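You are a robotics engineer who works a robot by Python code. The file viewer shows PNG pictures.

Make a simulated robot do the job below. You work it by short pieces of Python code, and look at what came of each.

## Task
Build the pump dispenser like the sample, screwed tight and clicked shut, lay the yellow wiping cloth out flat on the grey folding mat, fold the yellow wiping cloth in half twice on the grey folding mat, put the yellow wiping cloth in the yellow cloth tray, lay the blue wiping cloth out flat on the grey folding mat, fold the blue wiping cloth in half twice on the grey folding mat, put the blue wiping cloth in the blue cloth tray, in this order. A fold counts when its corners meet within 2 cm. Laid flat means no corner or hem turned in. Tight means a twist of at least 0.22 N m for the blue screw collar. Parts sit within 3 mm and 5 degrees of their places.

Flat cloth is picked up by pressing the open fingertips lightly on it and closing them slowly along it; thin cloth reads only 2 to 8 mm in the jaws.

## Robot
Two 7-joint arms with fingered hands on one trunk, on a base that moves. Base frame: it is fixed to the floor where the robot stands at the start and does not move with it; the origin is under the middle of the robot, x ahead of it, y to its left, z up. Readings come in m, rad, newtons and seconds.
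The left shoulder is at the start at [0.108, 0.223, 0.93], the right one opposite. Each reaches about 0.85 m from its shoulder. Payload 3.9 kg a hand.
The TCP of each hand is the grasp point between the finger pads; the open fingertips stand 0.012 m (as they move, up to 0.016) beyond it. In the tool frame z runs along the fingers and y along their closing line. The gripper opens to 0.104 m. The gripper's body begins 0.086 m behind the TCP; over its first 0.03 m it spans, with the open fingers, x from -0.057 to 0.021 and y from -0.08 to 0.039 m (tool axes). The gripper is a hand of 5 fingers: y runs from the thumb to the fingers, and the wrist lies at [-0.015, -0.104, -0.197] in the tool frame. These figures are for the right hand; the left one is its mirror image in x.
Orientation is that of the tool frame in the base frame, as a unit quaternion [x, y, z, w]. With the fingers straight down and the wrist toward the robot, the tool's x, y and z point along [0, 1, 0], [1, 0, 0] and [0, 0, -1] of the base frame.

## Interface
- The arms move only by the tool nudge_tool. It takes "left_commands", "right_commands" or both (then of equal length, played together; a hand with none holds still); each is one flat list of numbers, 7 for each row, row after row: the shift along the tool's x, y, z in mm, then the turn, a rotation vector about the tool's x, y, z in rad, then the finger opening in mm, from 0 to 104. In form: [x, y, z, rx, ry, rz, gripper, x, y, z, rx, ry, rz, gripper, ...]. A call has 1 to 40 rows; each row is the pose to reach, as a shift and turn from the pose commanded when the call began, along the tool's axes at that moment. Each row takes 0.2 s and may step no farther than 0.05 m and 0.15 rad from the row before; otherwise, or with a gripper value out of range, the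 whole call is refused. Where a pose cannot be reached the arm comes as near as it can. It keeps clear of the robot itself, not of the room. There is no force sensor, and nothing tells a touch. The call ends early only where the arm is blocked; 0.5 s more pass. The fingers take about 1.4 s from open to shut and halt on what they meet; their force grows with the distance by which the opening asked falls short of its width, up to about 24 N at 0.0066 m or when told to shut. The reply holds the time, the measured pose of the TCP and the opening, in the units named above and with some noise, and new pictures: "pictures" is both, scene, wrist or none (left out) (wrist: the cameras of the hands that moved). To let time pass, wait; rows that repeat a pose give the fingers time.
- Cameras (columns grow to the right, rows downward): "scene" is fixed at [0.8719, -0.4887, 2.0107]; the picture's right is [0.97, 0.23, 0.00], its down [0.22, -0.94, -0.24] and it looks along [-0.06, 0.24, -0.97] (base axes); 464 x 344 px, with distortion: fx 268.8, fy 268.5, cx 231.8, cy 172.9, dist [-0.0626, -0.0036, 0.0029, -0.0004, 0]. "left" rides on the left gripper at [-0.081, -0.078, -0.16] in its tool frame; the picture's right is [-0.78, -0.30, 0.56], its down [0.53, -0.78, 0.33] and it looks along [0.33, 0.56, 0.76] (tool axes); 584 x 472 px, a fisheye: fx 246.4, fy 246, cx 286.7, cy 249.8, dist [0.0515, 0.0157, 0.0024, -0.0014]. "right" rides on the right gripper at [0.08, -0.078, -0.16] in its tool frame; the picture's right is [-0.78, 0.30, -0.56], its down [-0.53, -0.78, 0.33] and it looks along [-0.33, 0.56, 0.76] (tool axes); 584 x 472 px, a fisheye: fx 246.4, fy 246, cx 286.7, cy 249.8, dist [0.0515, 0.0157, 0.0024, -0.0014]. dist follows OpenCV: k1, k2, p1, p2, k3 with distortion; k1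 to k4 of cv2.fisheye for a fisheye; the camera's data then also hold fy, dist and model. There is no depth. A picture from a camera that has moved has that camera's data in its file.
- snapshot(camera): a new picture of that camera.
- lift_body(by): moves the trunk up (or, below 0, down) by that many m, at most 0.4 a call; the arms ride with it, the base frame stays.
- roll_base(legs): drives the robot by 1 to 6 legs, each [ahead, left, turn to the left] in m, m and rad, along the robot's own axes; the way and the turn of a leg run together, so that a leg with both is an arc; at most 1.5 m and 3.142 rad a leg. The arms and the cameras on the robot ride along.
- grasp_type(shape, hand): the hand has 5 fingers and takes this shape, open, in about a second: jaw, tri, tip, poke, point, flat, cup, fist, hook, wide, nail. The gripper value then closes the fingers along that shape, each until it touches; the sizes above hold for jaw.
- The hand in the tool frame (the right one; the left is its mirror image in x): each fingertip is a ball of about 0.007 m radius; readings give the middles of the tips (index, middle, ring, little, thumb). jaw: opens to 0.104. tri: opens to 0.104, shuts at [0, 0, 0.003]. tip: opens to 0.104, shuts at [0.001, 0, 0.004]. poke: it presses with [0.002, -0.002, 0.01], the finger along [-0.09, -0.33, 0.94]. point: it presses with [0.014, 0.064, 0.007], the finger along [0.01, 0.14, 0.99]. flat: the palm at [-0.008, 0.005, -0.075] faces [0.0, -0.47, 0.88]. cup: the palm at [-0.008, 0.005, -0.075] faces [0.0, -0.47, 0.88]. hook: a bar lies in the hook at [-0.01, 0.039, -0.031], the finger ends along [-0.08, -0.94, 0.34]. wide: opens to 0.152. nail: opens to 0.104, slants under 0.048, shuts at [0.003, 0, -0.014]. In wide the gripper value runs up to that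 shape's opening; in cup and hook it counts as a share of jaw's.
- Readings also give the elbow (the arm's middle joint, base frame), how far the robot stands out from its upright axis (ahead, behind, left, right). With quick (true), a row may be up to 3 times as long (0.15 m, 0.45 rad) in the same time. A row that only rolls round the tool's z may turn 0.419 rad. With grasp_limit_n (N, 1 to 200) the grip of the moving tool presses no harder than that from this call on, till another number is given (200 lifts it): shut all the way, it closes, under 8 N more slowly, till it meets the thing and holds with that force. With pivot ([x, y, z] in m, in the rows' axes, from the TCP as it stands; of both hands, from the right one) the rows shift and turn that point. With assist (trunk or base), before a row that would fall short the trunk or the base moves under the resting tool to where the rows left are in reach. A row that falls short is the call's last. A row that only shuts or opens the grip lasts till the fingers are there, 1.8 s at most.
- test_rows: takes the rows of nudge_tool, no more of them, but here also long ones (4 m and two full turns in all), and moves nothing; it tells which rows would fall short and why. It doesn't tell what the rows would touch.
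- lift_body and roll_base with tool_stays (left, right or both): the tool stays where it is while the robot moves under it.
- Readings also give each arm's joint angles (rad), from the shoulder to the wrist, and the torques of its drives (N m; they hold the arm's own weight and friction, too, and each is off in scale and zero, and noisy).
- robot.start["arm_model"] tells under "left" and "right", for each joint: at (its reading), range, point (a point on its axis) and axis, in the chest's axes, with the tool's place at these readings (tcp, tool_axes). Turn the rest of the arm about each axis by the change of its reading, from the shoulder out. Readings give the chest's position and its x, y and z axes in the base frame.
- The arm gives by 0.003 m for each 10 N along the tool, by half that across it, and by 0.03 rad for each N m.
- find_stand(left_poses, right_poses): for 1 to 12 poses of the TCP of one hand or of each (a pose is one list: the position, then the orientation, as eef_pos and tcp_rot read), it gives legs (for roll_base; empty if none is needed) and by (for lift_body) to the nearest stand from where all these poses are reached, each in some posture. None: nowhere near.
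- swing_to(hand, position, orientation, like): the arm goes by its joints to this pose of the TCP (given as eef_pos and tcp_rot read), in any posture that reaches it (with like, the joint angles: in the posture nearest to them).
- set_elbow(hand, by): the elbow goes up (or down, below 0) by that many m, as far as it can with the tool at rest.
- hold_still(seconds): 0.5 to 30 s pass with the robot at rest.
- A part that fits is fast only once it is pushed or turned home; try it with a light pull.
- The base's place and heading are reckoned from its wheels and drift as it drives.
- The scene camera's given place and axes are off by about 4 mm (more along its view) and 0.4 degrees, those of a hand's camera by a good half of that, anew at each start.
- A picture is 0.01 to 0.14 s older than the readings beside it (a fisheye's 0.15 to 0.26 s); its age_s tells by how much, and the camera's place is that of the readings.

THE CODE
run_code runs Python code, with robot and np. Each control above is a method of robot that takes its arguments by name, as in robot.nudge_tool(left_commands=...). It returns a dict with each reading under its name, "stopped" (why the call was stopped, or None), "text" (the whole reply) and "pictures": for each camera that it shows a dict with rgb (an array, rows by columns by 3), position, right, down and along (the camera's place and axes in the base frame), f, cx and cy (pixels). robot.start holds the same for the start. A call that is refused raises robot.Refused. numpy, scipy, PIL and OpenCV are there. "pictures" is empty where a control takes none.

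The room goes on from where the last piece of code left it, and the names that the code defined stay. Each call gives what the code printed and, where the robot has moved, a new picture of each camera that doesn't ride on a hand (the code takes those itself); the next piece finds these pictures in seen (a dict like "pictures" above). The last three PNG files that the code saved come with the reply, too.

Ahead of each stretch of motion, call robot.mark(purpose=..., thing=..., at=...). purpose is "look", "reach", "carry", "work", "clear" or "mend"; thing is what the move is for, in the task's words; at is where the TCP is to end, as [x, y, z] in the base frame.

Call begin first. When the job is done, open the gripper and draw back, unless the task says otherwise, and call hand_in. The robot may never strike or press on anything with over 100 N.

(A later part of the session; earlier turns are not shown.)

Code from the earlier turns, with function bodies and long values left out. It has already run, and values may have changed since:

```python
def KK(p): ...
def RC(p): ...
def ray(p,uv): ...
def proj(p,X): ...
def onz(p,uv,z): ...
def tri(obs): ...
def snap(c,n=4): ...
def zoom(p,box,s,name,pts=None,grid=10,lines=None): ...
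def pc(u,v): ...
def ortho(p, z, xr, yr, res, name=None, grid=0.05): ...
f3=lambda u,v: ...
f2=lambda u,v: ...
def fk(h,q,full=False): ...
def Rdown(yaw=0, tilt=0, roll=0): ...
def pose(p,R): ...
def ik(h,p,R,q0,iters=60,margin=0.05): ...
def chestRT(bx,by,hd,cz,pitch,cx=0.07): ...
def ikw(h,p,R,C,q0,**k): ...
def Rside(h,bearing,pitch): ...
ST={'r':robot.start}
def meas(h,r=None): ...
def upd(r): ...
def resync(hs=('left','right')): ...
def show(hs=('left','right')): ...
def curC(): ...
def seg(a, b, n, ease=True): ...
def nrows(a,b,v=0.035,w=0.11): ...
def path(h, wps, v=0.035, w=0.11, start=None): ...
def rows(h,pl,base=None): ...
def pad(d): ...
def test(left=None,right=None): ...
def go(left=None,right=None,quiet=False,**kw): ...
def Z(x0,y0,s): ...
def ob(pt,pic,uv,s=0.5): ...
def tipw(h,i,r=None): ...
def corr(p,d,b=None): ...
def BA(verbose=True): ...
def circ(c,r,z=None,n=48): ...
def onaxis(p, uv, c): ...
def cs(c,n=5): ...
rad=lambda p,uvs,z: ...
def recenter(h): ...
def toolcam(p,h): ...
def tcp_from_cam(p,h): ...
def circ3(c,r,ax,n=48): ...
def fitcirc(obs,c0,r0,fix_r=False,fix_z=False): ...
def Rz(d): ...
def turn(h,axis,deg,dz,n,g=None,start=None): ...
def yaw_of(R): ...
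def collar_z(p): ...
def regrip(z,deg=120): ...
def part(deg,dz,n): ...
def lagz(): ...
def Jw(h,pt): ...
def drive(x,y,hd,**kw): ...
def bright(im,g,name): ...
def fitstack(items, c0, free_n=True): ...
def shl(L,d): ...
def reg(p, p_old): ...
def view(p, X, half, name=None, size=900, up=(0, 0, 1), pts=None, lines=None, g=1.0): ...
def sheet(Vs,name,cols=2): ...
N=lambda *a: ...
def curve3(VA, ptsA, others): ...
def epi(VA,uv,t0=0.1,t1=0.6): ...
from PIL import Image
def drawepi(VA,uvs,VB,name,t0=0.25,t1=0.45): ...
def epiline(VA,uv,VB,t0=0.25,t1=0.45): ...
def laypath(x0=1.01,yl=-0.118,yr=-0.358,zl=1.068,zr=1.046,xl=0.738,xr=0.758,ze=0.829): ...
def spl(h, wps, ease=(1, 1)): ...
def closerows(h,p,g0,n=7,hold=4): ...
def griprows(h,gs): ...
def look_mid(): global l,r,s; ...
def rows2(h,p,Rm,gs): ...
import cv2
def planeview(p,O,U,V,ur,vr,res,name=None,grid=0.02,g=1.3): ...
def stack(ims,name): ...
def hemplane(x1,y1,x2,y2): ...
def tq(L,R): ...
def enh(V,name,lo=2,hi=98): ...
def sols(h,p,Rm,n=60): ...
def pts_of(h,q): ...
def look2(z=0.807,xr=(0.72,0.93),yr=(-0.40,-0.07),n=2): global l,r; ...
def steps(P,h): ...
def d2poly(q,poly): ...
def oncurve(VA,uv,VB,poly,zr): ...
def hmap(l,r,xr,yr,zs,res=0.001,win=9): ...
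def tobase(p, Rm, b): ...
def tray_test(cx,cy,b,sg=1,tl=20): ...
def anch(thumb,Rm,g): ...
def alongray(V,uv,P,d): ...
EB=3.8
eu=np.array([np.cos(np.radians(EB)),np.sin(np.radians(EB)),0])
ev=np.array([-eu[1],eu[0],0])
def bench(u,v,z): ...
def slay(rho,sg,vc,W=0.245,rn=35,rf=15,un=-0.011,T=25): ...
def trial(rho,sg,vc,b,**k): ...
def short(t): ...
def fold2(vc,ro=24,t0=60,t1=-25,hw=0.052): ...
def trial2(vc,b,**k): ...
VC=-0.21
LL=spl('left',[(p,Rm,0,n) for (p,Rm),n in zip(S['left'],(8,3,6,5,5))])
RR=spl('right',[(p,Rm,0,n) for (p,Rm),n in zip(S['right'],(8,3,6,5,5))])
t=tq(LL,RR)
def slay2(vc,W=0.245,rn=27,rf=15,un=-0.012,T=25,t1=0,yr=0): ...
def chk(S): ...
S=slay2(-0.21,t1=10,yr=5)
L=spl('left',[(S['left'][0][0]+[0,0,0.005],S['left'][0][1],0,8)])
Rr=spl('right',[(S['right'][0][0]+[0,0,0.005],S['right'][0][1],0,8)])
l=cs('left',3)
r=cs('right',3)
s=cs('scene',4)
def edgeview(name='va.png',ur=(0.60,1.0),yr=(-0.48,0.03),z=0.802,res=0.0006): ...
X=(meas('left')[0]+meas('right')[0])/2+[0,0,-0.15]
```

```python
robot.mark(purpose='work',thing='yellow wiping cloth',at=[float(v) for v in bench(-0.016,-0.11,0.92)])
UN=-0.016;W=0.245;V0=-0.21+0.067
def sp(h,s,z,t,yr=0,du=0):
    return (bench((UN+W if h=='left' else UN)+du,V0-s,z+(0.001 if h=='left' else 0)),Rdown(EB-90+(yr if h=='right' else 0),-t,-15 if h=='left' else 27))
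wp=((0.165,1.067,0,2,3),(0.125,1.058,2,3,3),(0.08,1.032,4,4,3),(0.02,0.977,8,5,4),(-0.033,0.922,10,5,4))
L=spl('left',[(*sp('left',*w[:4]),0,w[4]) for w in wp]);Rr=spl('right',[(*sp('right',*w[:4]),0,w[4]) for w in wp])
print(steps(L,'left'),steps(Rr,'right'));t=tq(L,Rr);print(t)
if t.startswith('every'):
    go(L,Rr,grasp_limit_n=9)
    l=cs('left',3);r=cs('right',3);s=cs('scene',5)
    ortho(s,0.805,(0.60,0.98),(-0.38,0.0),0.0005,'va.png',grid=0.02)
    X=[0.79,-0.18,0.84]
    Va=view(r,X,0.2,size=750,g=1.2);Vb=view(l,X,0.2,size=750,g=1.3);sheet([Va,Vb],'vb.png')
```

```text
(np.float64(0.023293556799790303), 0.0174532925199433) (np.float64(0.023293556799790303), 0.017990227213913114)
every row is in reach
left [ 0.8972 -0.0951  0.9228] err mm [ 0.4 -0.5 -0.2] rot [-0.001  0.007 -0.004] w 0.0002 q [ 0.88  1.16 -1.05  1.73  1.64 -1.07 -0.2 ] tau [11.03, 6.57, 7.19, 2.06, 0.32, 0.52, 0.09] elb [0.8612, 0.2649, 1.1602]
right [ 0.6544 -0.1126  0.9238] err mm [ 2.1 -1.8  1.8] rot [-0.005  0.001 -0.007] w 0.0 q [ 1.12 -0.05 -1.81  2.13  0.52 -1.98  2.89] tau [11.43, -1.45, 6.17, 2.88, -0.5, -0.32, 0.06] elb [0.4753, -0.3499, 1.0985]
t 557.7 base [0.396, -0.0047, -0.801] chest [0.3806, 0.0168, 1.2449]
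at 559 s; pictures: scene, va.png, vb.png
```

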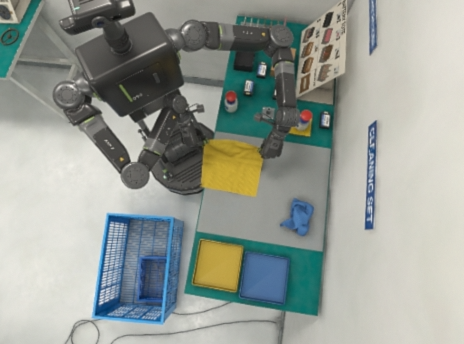

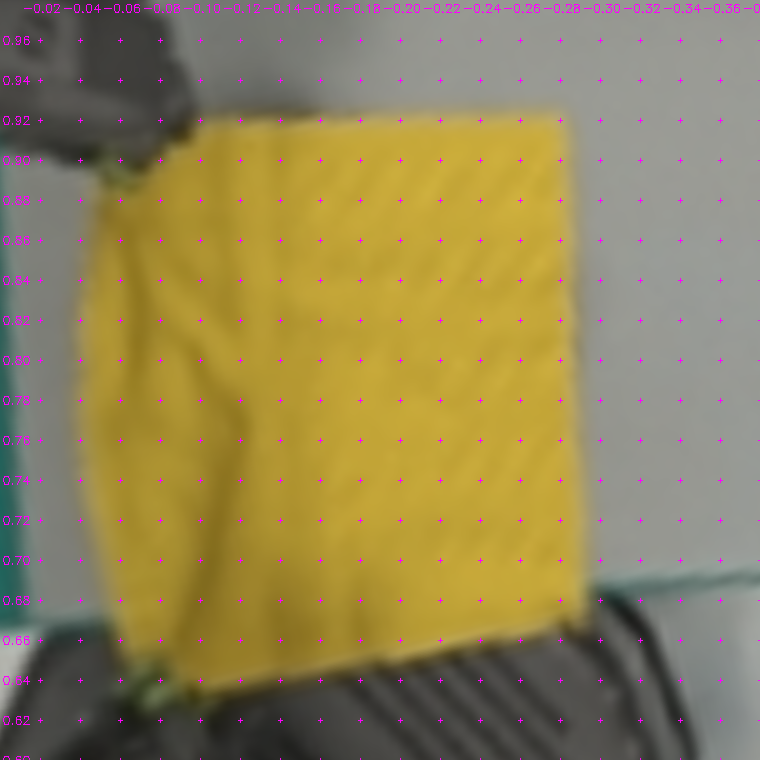

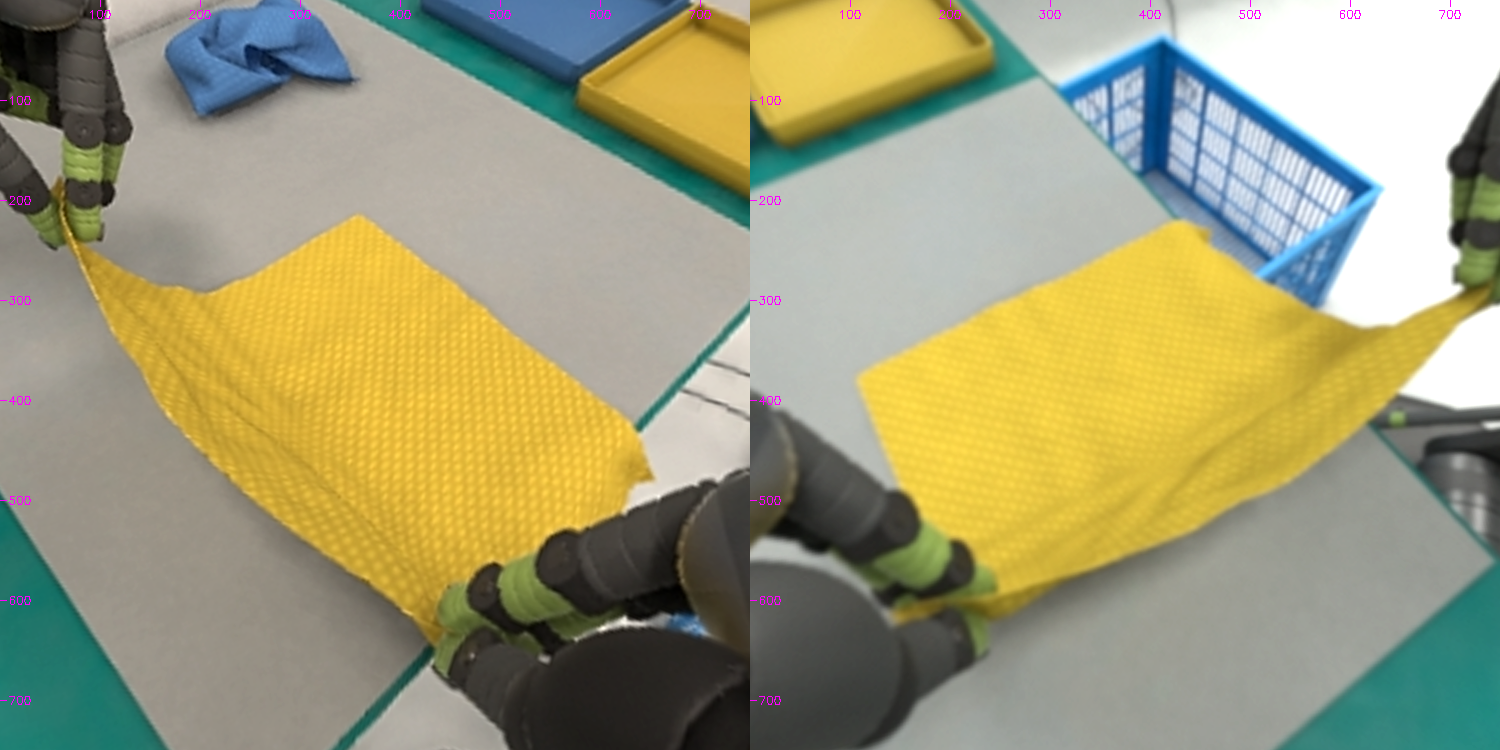

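```python
def tob(P):
    d=np.array(P)-[0.661,0,0];return np.array([d@eu,d@ev,d[2]])
for a,b in (((358,214),(107,378)),((654,481),(463,238))):
    P,e=tri([(Va,a),(Vb,b)]);print(P,tob(P),np.round(e,1).tolist())
print(tob(onz(Va,(358,214),0.805)),tob(onz(Vb,(107,378),0.805)))
print('hem at edge',tob(onz(Va,(632,425),0.805)),tob(onz(Vb,(422,221),0.805)))
V1=view(r,meas('right')[0],0.03,size=600,g=1.3);V2=view(l,meas('left')[0],0.03,size=600,g=1.4)
V3=view(l,meas('right')[0],0.03,size=600,g=1.3);V4=view(r,meas('left')[0],0.03,size=600,g=1.3)
sheet([V1,V2,V3,V4],'va.png')
```

```text
[ 0.9222 -0.2718  0.8071] [ 0.2426 -0.2885  0.8071] [[-0.1, 0.2], [-0.2, -0.3]]
[ 0.6601 -0.2804  0.7818] [-0.0194 -0.2797  0.7818] [[-2.8, 3.1], [-1.4, -2.9]]
[ 0.2445 -0.2902  0.805 ] [ 0.2429 -0.2898  0.805 ]
hem at edge [ 0.0087 -0.2879  0.805 ] [ 0.0115 -0.2901  0.805 ]
at 559 s; pictures: va.png
```

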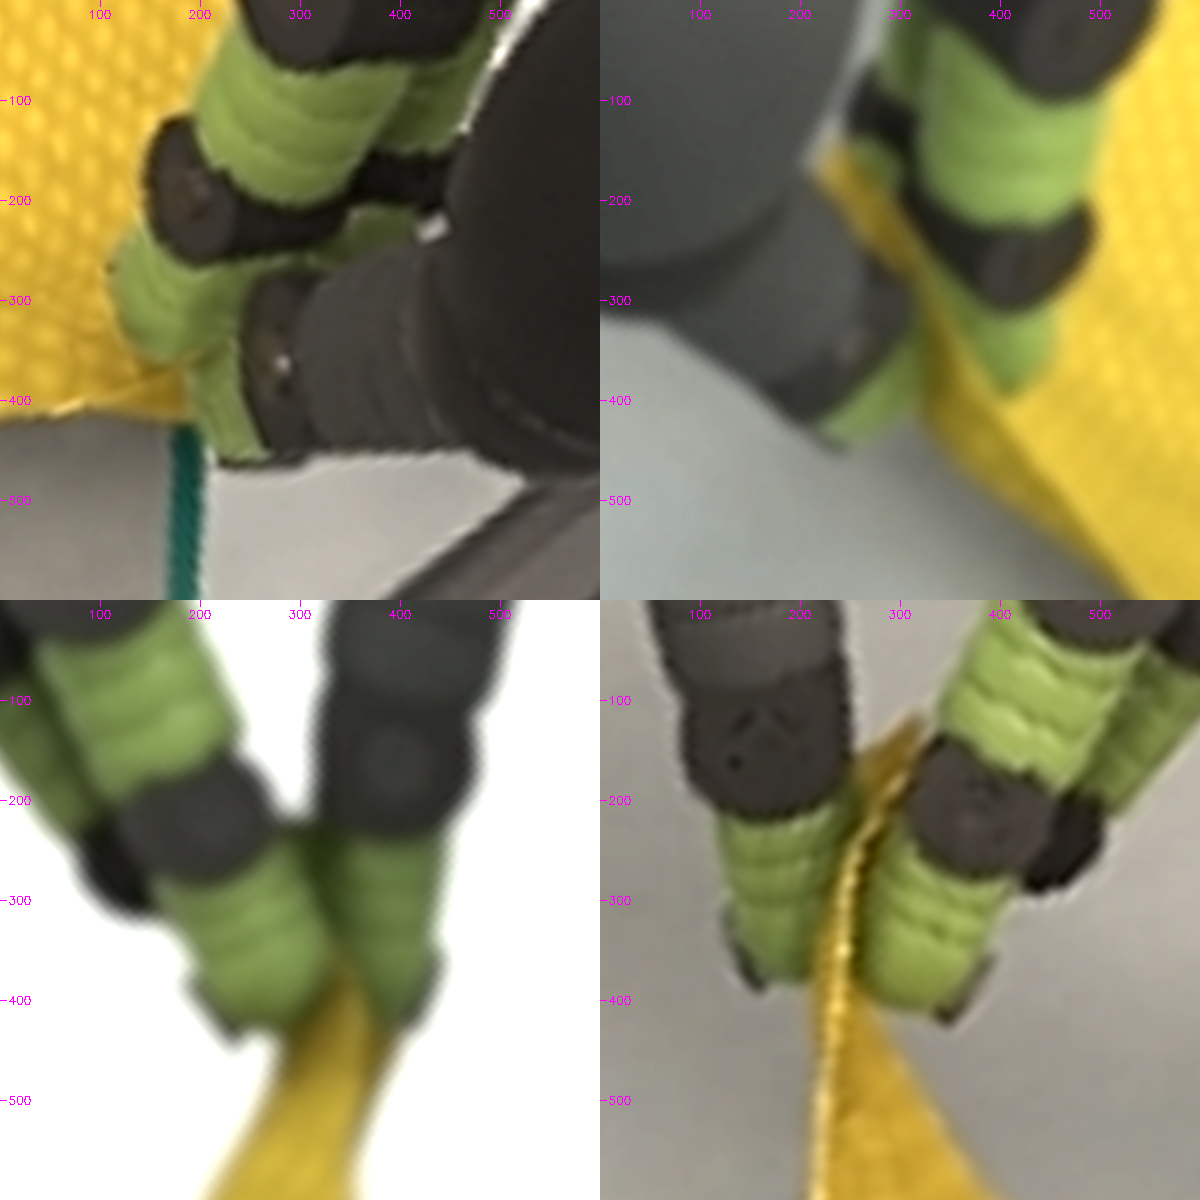

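```python
P,e=tri([(V2,(225,160)),(V4,(322,115))]);pl,Rl=meas('left');print('left tip in tool',Rl.T@(P-pl),e)
wl=((0.03,0.912,13,0,0),(0.085,0.882,19,0,0),(0.112,0.848,24,0,0),(0.124,0.828,27,0,0))
wr=((0.035,0.917,13,4,-0.003),(0.093,0.885,19,2,-0.005),(0.123,0.846,24,0,-0.006),(0.135,0.823,27,0,-0.006))
L=spl('left',[(*sp('left',*w),0,n) for w,n in zip(wl,(4,3,3,3))]);Rr=spl('right',[(*sp('right',*w),0,n) for w,n in zip(wr,(4,3,3,3))])
print(steps(L,'left'),steps(Rr,'right'));t=tq(L,Rr);print(t)
def bortho(p,z,ur,vr,res,name=None,g=1.0):
    us=np.arange(ur[1],ur[0],-res);vs=np.arange(vr[1],vr[0],-res);Vv,U=np.meshgrid(vs,us)
    P=np.array([0.661,0,z])+U.ravel()[:,None]*eu+Vv.ravel()[:,None]*ev
    uv=proj(p,P).reshape(*U.shape,2).astype(np.float32);im=np.clip(cv2.remap(p['rgb'],uv[...,0],uv[...,1],cv2.INTER_CUBIC).astype(float)*g,0,255).astype(np.uint8)
    for u in np.arange(np.ceil(ur[0]/.02),ur[1]/.02)*.02:
        y=int(round((ur[1]-u)/res));cv2.putText(im,'%.2f'%u,(2,y+4),0,.4,(255,0,255),1)
        for v in np.arange(np.ceil(vr[0]/.02),vr[1]/.02)*.02: cv2.drawMarker(im,(int(round((vr[1]-v)/res)),y),(255,0,255),cv2.MARKER_CROSS,5,1)
    for v in np.arange(np.ceil(vr[0]/.02),vr[1]/.02)*.02: cv2.putText(im,'%.2f'%v,(int(round((vr[1]-v)/res))-18,12),0,.4,(255,0,255),1)
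    if name: Image.fromarray(im).save(name)
    return im
def look3(ur=(-0.05,0.28),vr=(-0.33,-0.11),z=0.806,res=0.00035):
    global l,r,s
    l=cs('left',3);r=cs('right',3);s=cs('scene',4)
    Image.fromarray(np.hstack([bortho(l,z,ur,vr,res,g=1.15),bortho(r,z,ur,vr,res),bortho(s,z,ur,vr,res)])).save('va.png')
    for h in ('left','right'): print(h,tob(meas(h)[0]),[np.round(tob(tipw(h,i)),4).tolist() for i in (0,1,4)])
if t.startswith('every'):
    go(L,Rr,grasp_limit_n=9);look3()
    X=[0.79,-0.22,0.81]
    Va=view(r,X,0.17,size=750,g=1.2);Vb=view(l,X,0.17,size=750,g=1.3);sheet([Va,Vb],'vb.png')
```

```text
left tip in tool [ 0.0072  0.0014 -0.017 ] [array([ 2.7, -3.8]), array([-4.2,  1.4])]
(np.float64(0.022924150992910033), 0.03490658503988668) (np.float64(0.024309439550959794), 0.036793089725637405)
every row is in reach
left [ 0.9085 -0.2519  0.8293] err mm [ 1.3 -0.7  0.3] rot [-0.004 -0.003 -0.003] w 0.0002 q [ 1.09  0.43 -1.23  0.86  1.43 -1.27 -0.24] tau [17.79, 2.07, 4.93, 2.55, 0.22, 0.3, 0.0] elb [0.8435, 0.0321, 1.1132]
right [ 0.6586 -0.2801  0.8231] err mm [ 1.1 -1.3  0.1] rot [-0.001  0.003  0.001] w 0.0 q [ 1.06  0.51 -1.74  1.93  0.56 -1.22  2.6 ] tau [12.67, 1.2, 6.63, 3.17, -0.44, 0.0, 0.09] elb [0.3213, -0.4498, 1.0941]
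t 565.5 base [0.396, -0.0048, -0.801] chest [0.3807, 0.0165, 1.2447]
left [ 0.2303 -0.2677  0.8293] [[0.2209, -0.2683, 0.8275], [0.2358, -0.2654, 0.8234], [0.23, -0.2582, 0.83]]
right [-0.021  -0.2793  0.8231] [[-0.0099, -0.2803, 0.8237], [-0.0256, -0.2774, 0.817], [-0.0189, -0.2714, 0.8231]]
at 566 s; pictures: scene, va.png, vb.png
```

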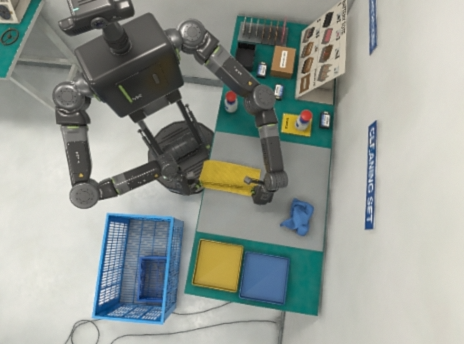

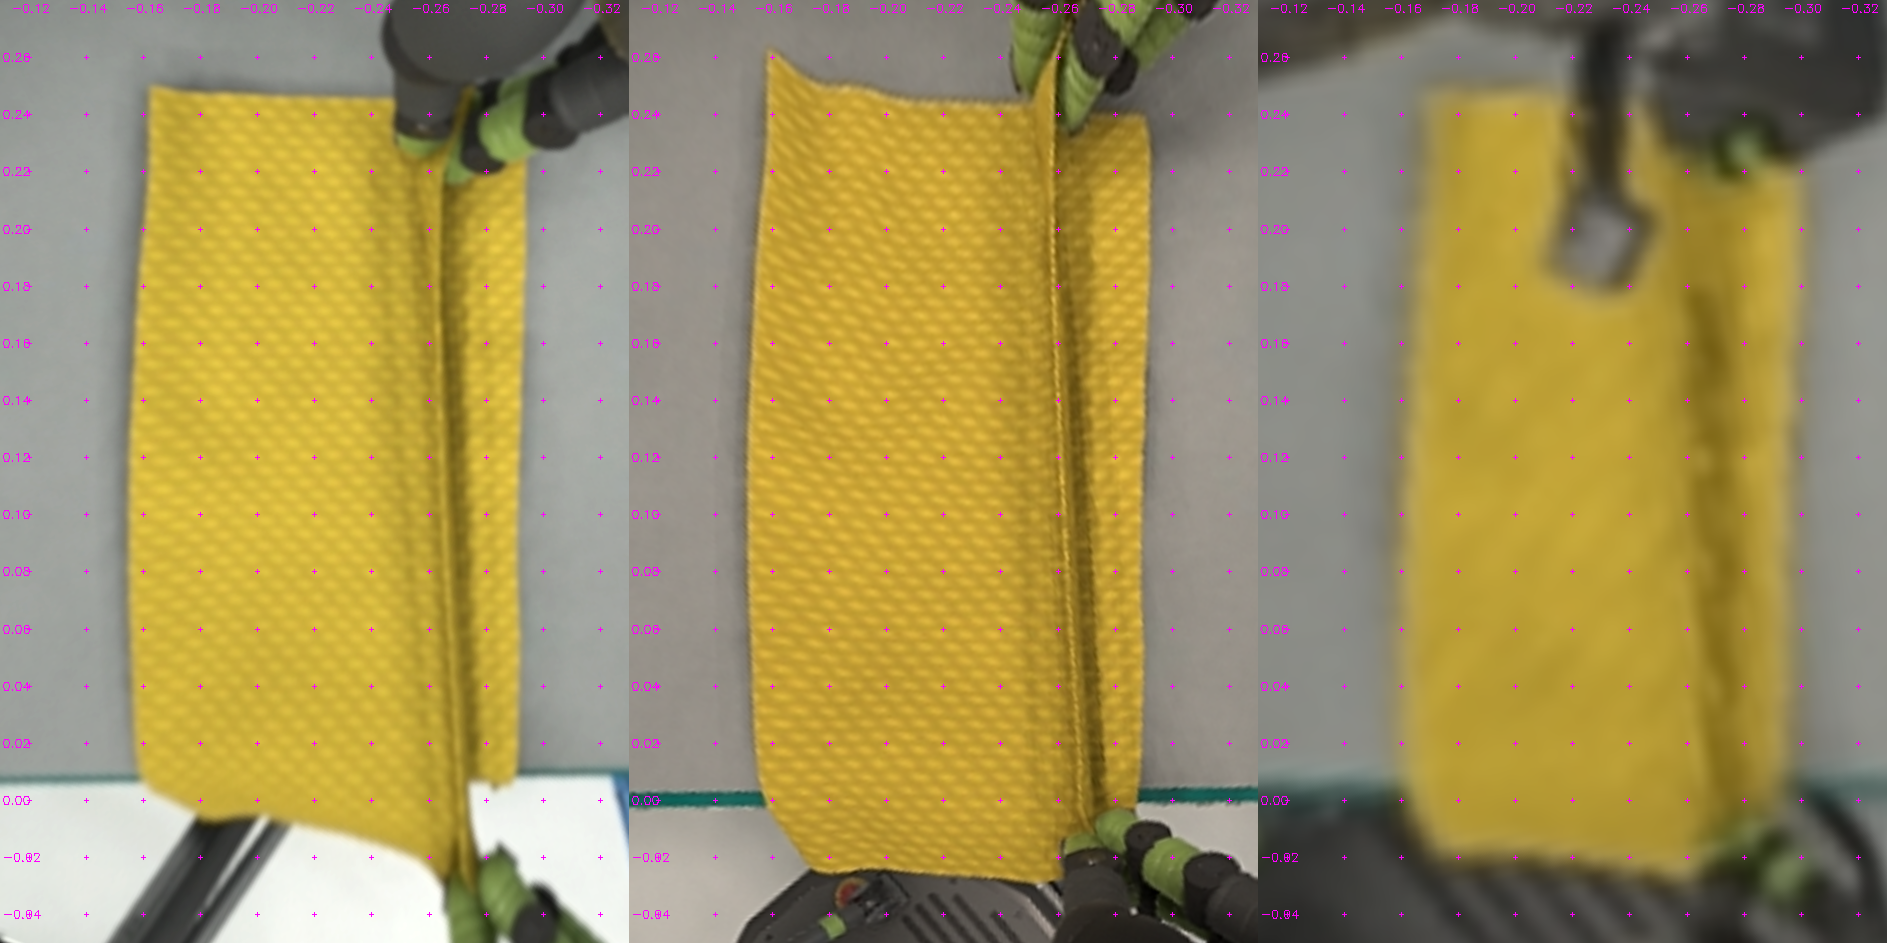

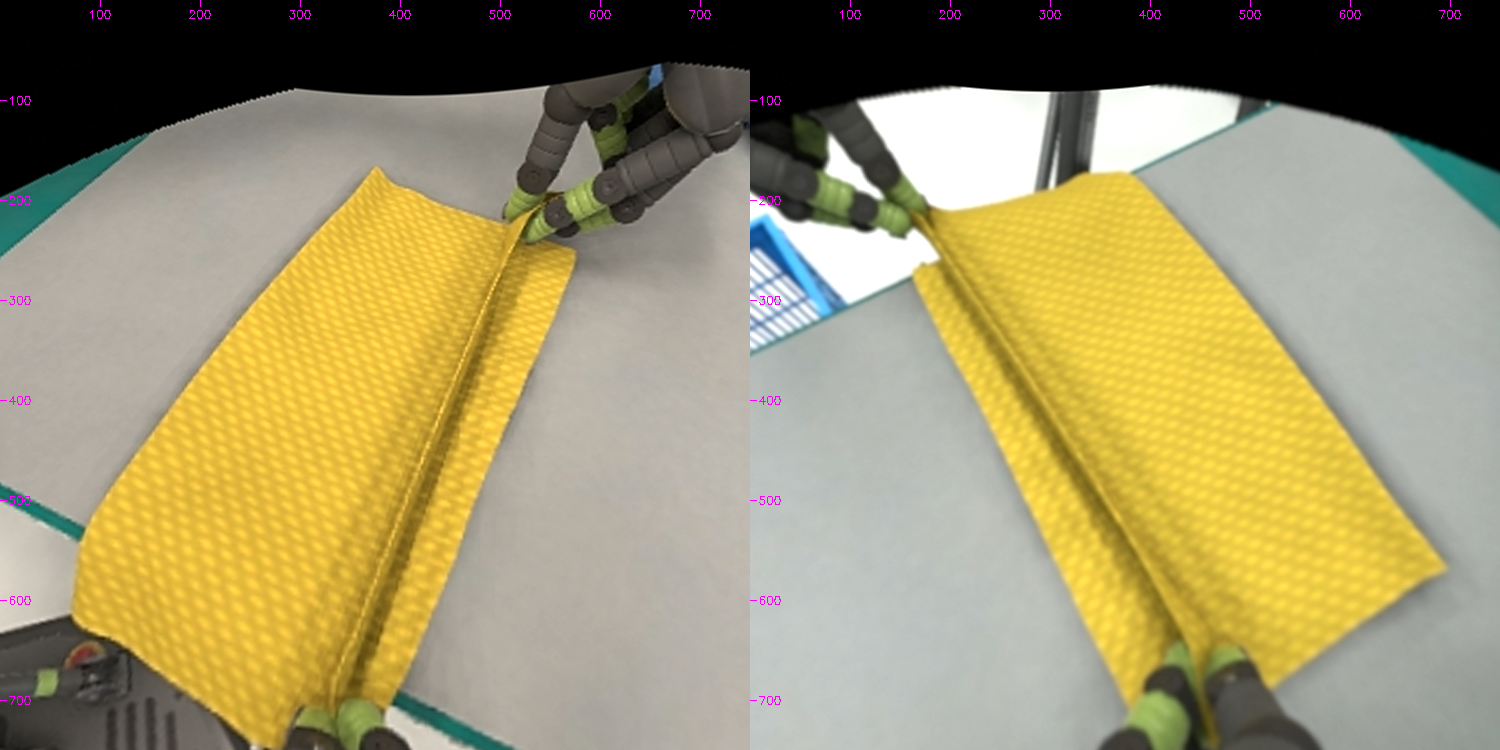

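```python
robot.mark(purpose='clear',thing='yellow wiping cloth',at=[float(v) for v in bench(0.0,-0.33,0.87)])
wl=((0.127,0.829,22,0,0,16,2),(0.140,0.826,8,0,0,30,2),(0.158,0.8235,-4,0,-0.002,30,2),(0.176,0.824,-6,0,-0.002,30,2),(0.185,0.875,-4,0,-0.01,30,4))
wr=((0.138,0.824,22,0,-0.006,16,2),(0.148,0.825,8,0,0.002,30,2),(0.163,0.826,-4,0,0.012,30,2),(0.180,0.826,-6,0,0.016,30,2),(0.188,0.875,-4,0,0.02,30,4))
L=spl('left',[(*sp('left',*w[:5]),w[5],w[6]) for w in wl]);Rr=spl('right',[(*sp('right',*w[:5]),w[5],w[6]) for w in wr])
print(steps(L,'left'),steps(Rr,'right'));t=tq(L,Rr);print(t)
if t.startswith('every'):
    go(L,Rr,grasp_limit_n=9);look3()
    X=[0.79,-0.22,0.81]
    Va=view(r,X,0.17,size=750,g=1.2);Vb=view(l,X,0.17,size=750,g=1.3);sheet([Va,Vb],'vb.png')
```

```text
(np.float64(0.017294123577373224), 0.12217304763960317) (np.float64(0.016571138813888088), 0.12217304763960299)
every row is in reach
left [ 0.9016 -0.3118  0.875 ] err mm [ 0.3  1.  -1. ] rot [-0.003  0.003 -0.002] w 0.0287 q [ 0.95  0.59 -1.04  1.17  1.54 -0.88 -0.36] tau [15.77, 2.46, 6.43, 3.58, 0.54, 0.71, 0.02] elb [0.853, 0.0913, 1.0853]
right [ 0.6877 -0.3319  0.8764] err mm [ 0.8 -1.9  1.4] rot [-0.     0.003  0.001] w 0.0312 q [ 1.14  0.36 -1.8   1.93  0.25 -1.66  2.56] tau [13.72, 0.27, 6.48, 2.63, -0.76, -0.23, 0.05] elb [0.3727, -0.4356, 1.1061]
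t 568.5 base [0.396, -0.0047, -0.801] chest [0.3819, 0.0154, 1.2423]
left [ 0.2194 -0.3271  0.875 ] [[0.2096, -0.3502, 0.8753], [0.2275, -0.3497, 0.8701], [0.218, -0.3047, 0.8704]]
right [ 0.0046 -0.3329  0.8764] [[0.0143, -0.3553, 0.8782], [-0.0015, -0.3555, 0.8709], [0.0067, -0.3102, 0.872]]
at 568 s; pictures: scene, va.png, vb.png
```

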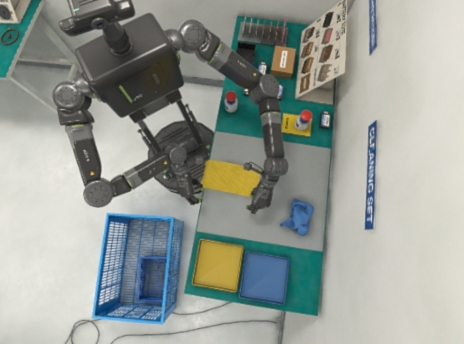

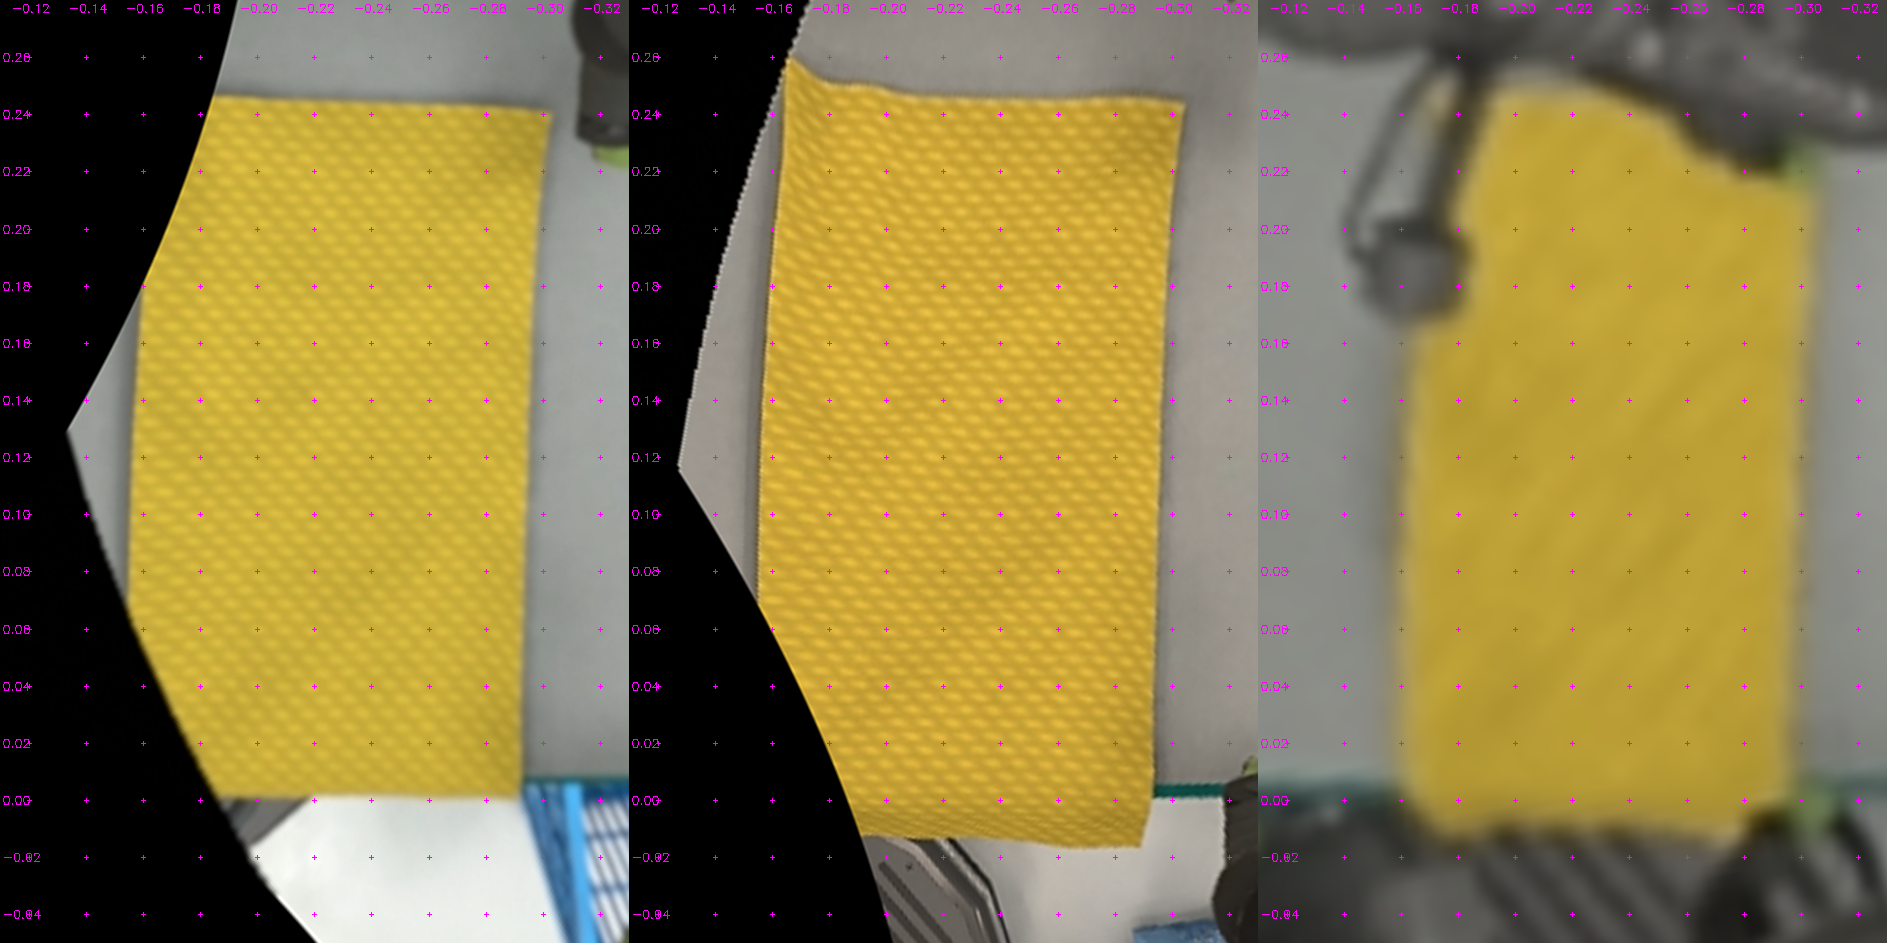

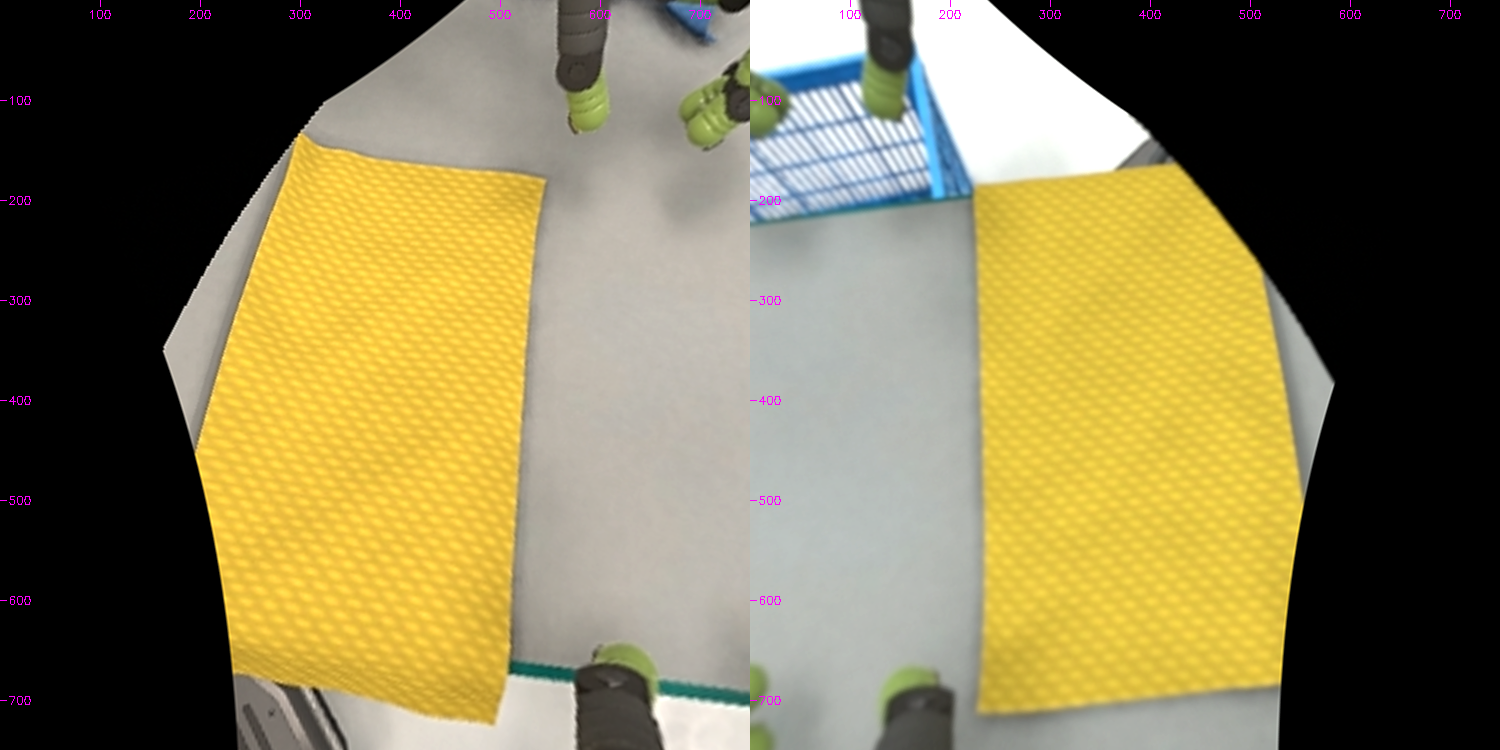

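```python
import inspect
show()
look3((-0.06,0.32),(-0.42,-0.05),0.805)
```

```text
left [ 0.9016 -0.3118  0.875 ] err mm [ 0.3  1.  -1. ] rot [-0.003  0.003 -0.002] w 0.0287 q [ 0.95  0.59 -1.04  1.17  1.54 -0.88 -0.36] tau [15.77, 2.46, 6.43, 3.58, 0.54, 0.71, 0.02] elb [0.853, 0.0913, 1.0853]
right [ 0.6877 -0.3319  0.8764] err mm [ 0.8 -1.9  1.4] rot [-0.     0.003  0.001] w 0.0312 q [ 1.14  0.36 -1.8   1.93  0.25 -1.66  2.56] tau [13.72, 0.27, 6.48, 2.63, -0.76, -0.23, 0.05] elb [0.3727, -0.4356, 1.1061]
t 568.5 base [0.396, -0.0047, -0.801] chest [0.3819, 0.0154, 1.2423]
left [ 0.2194 -0.3271  0.875 ] [[0.2096, -0.3502, 0.8753], [0.2275, -0.3497, 0.8701], [0.218, -0.3047, 0.8704]]
right [ 0.0046 -0.3329  0.8764] [[0.0143, -0.3553, 0.8782], [-0.0015, -0.3555, 0.8709], [0.0067, -0.3102, 0.872]]
at 568 s; pictures: none, as the robot has not moved
```

View /tmp/va.png

```text
The path /tmp/va.png does not exist. Please provide a valid path.
```

```python
import os;print(os.getcwd())
look3((-0.06,0.32),(-0.42,-0.05),0.805,0.0006)
Image.fromarray(cv2.resize(s['rgb'],None,fx=3,fy=3,interpolation=cv2.INTER_CUBIC)).save('vb.png')
Image.fromarray(np.hstack([l['rgb'],r['rgb']])).save('vc.png')
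```

```text
/workdir/runs/start0
left [ 0.2194 -0.3271  0.875 ] [[0.2096, -0.3502, 0.8753], [0.2275, -0.3497, 0.8701], [0.218, -0.3047, 0.8704]]
right [ 0.0046 -0.3329  0.8764] [[0.0143, -0.3553, 0.8782], [-0.0015, -0.3555, 0.8709], [0.0067, -0.3102, 0.872]]
at 568 s; pictures: va.png, vb.png, vc.png
```

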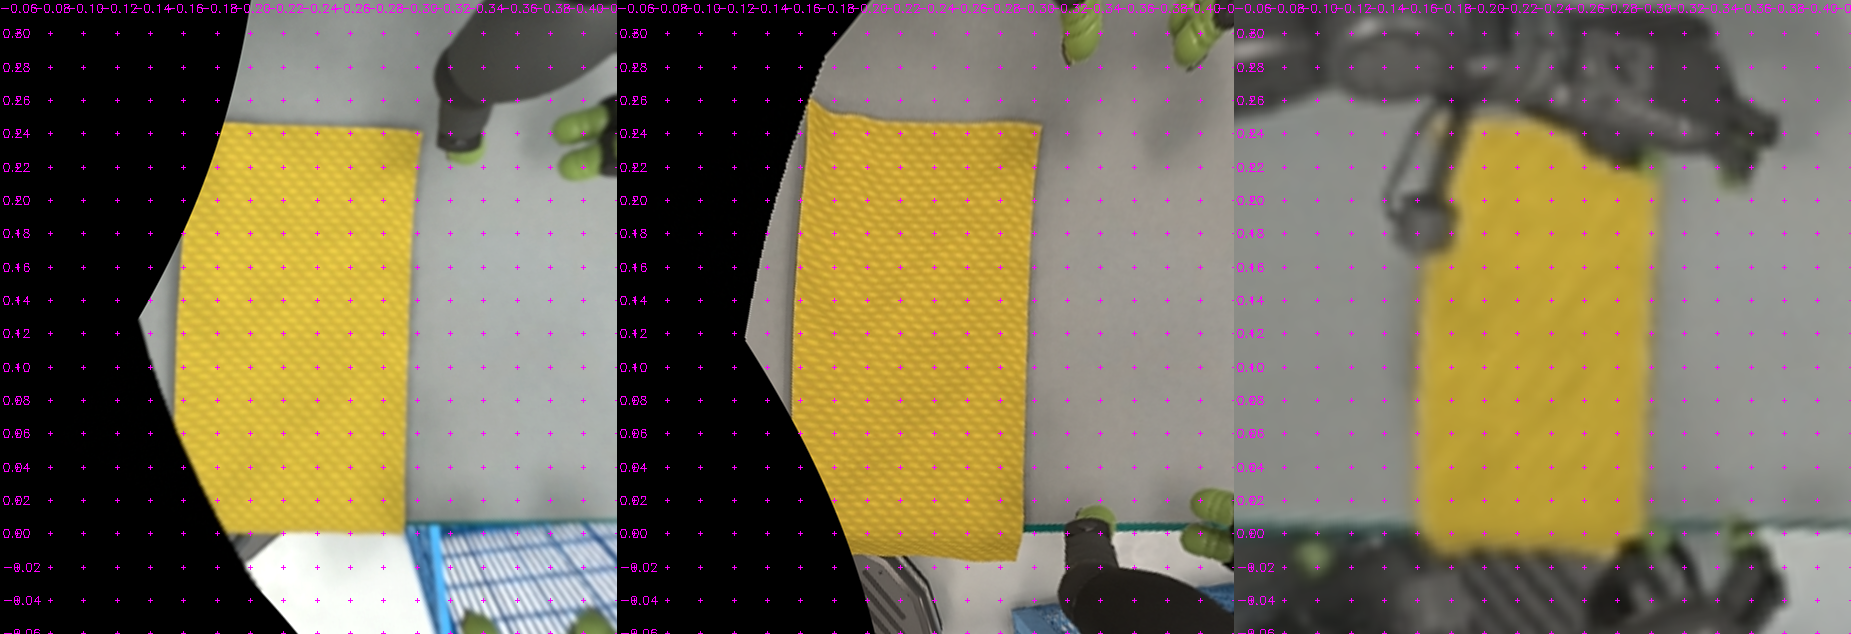

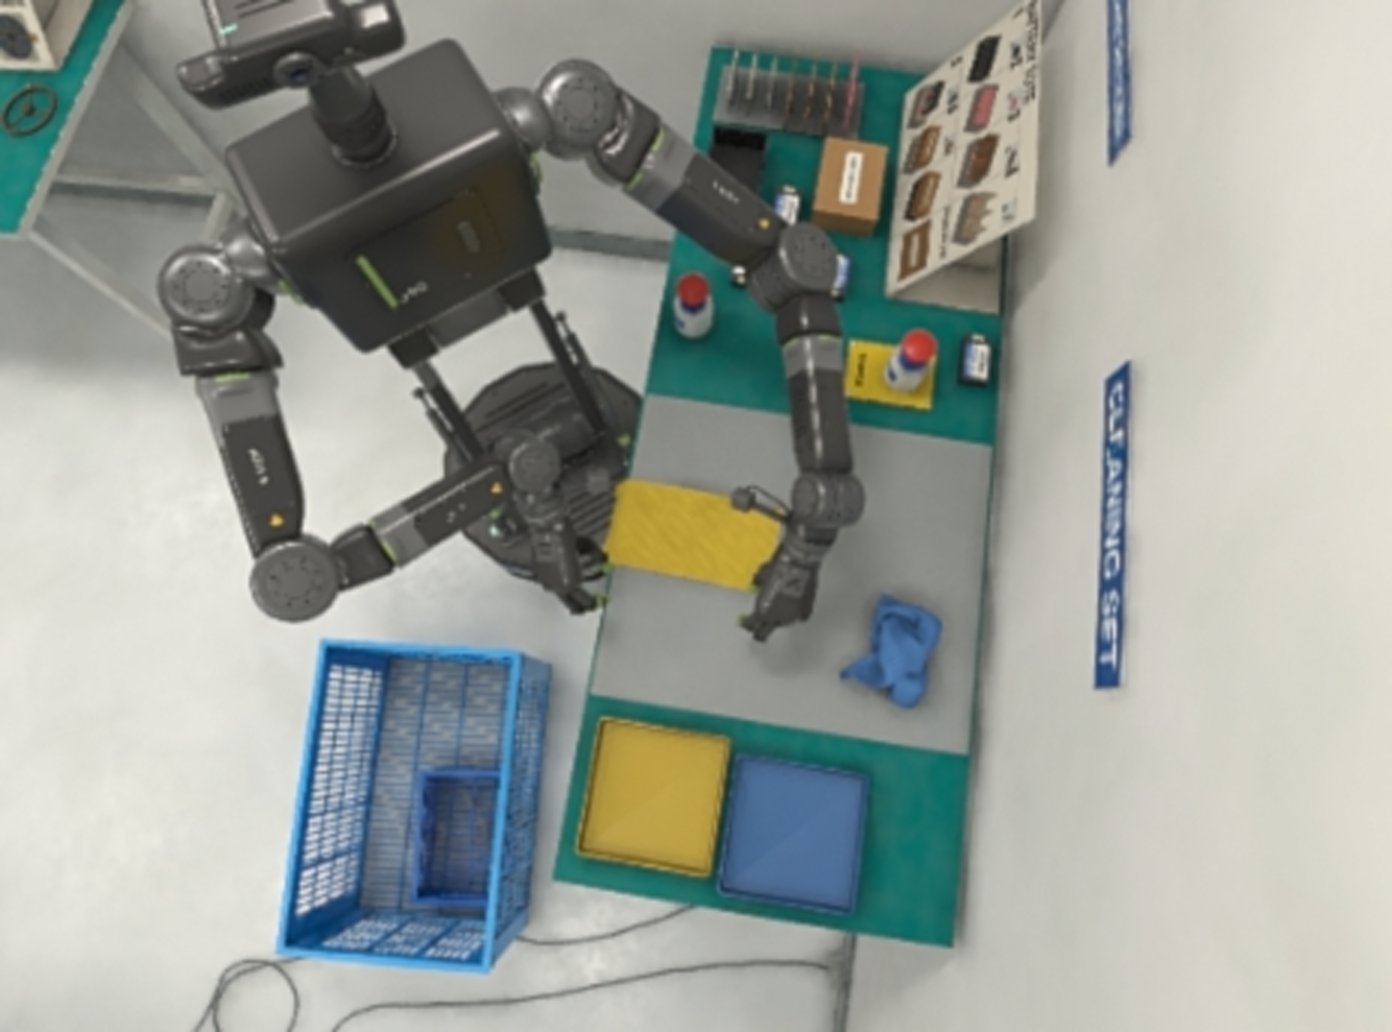

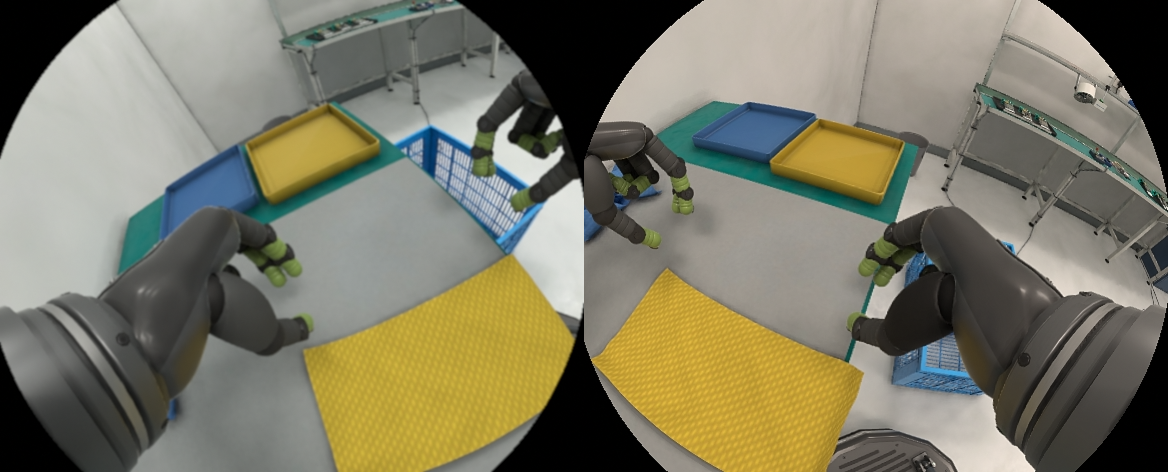

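```python
def axes_lines(h):
    p,R=meas(h);L=[]
    for y in (-0.06,-0.04,-0.02,0,0.02,0.04): L.append(np.array([p+R@[0,y,-0.1],p+R@[0,y,0.01]]))
    for z in (-0.1,-0.08,-0.06,-0.04,-0.02,0): L.append(np.array([p+R@[0,-0.06,z],p+R@[0,0.04,z]]))
    return L
pl,Rl=meas('left');pr,Rr=meas('right')
A=view(r,pl+Rl@[0,-0.01,-0.04],0.085,size=700,lines=axes_lines('left'),g=1.5)
B=view(l,pr+Rr@[0,-0.01,-0.04],0.085,size=700,lines=axes_lines('right'),g=1.5)
sheet([A,B],'va.png')
print(tob(r['position']),tob(l['position']),tob(s['position']))
C=view(r,bench(-0.005,-0.27,0.795),0.06,size=700,up=eu);D=view(l,bench(-0.005,-0.27,0.795),0.06,size=700);E=view(s,bench(-0.005,-0.225,0.795),0.12,size=700,up=eu)
sheet([C,D,E],'vb.png',3)
print(ST['r']['left_fingertips'],ST['r']['right_fingertips'])
```

```text
[ 0.0061 -0.2424  1.0511] [ 0.1851 -0.2376  1.0439] [ 0.1773 -0.5028  2.008 ]
[[-0.009, 0.0231, 0.0039], [0.0096, 0.0222, 0.0041], [0.0254, -0.0066, -0.0549], [0.0355, -0.0081, -0.0622], [-0.0006, -0.0226, 0.0032]] [[0.0087, 0.0224, 0.0041], [-0.0087, 0.0221, 0.0035], [-0.0247, -0.0063, -0.0547], [-0.0368, -0.0084, -0.0617], [0.0006, -0.023, 0.0034]]
at 568 s; pictures: va.png
```

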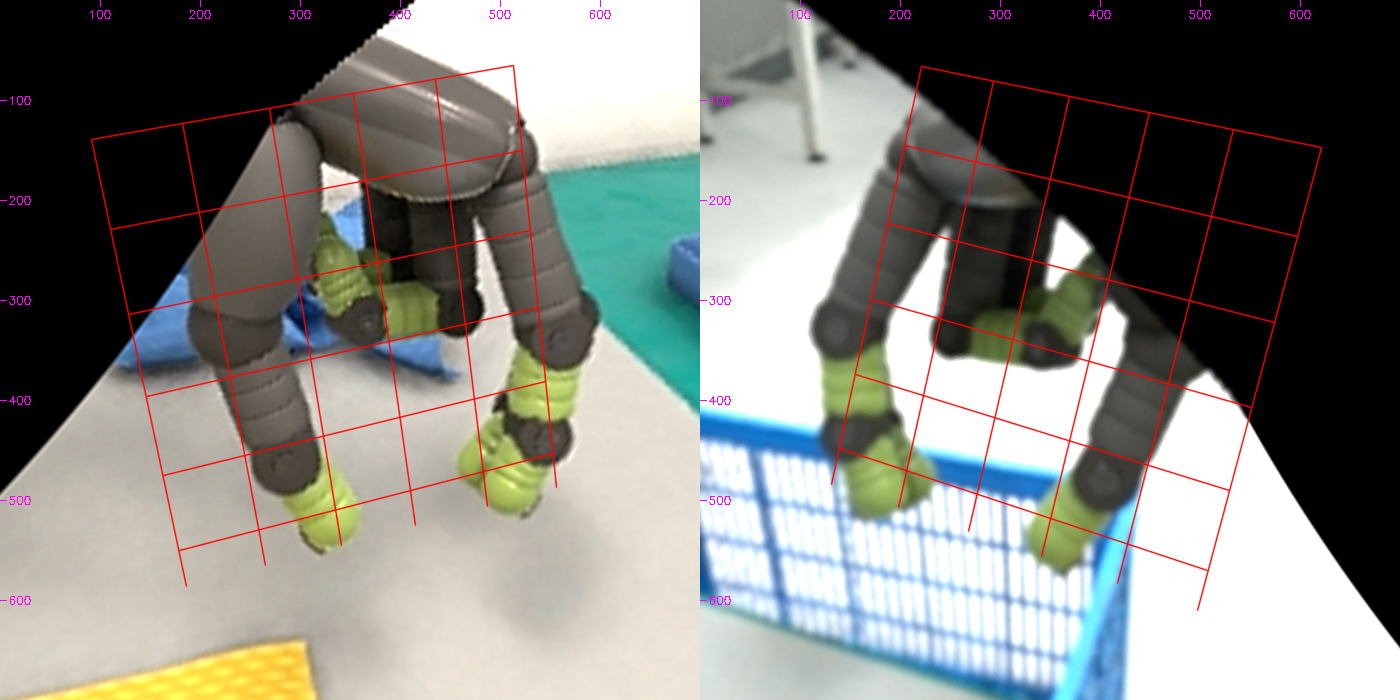

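```python
C=view(r,bench(-0.005,-0.27,0.795),0.06,size=600,up=eu);D=view(l,bench(-0.005,-0.27,0.795),0.06,size=600);E=view(s,bench(-0.005,-0.225,0.795),0.12,size=600,up=eu)
sheet([C,D,E],'vb.png',3)
```

```text
at 568 s; pictures: vb.png
```

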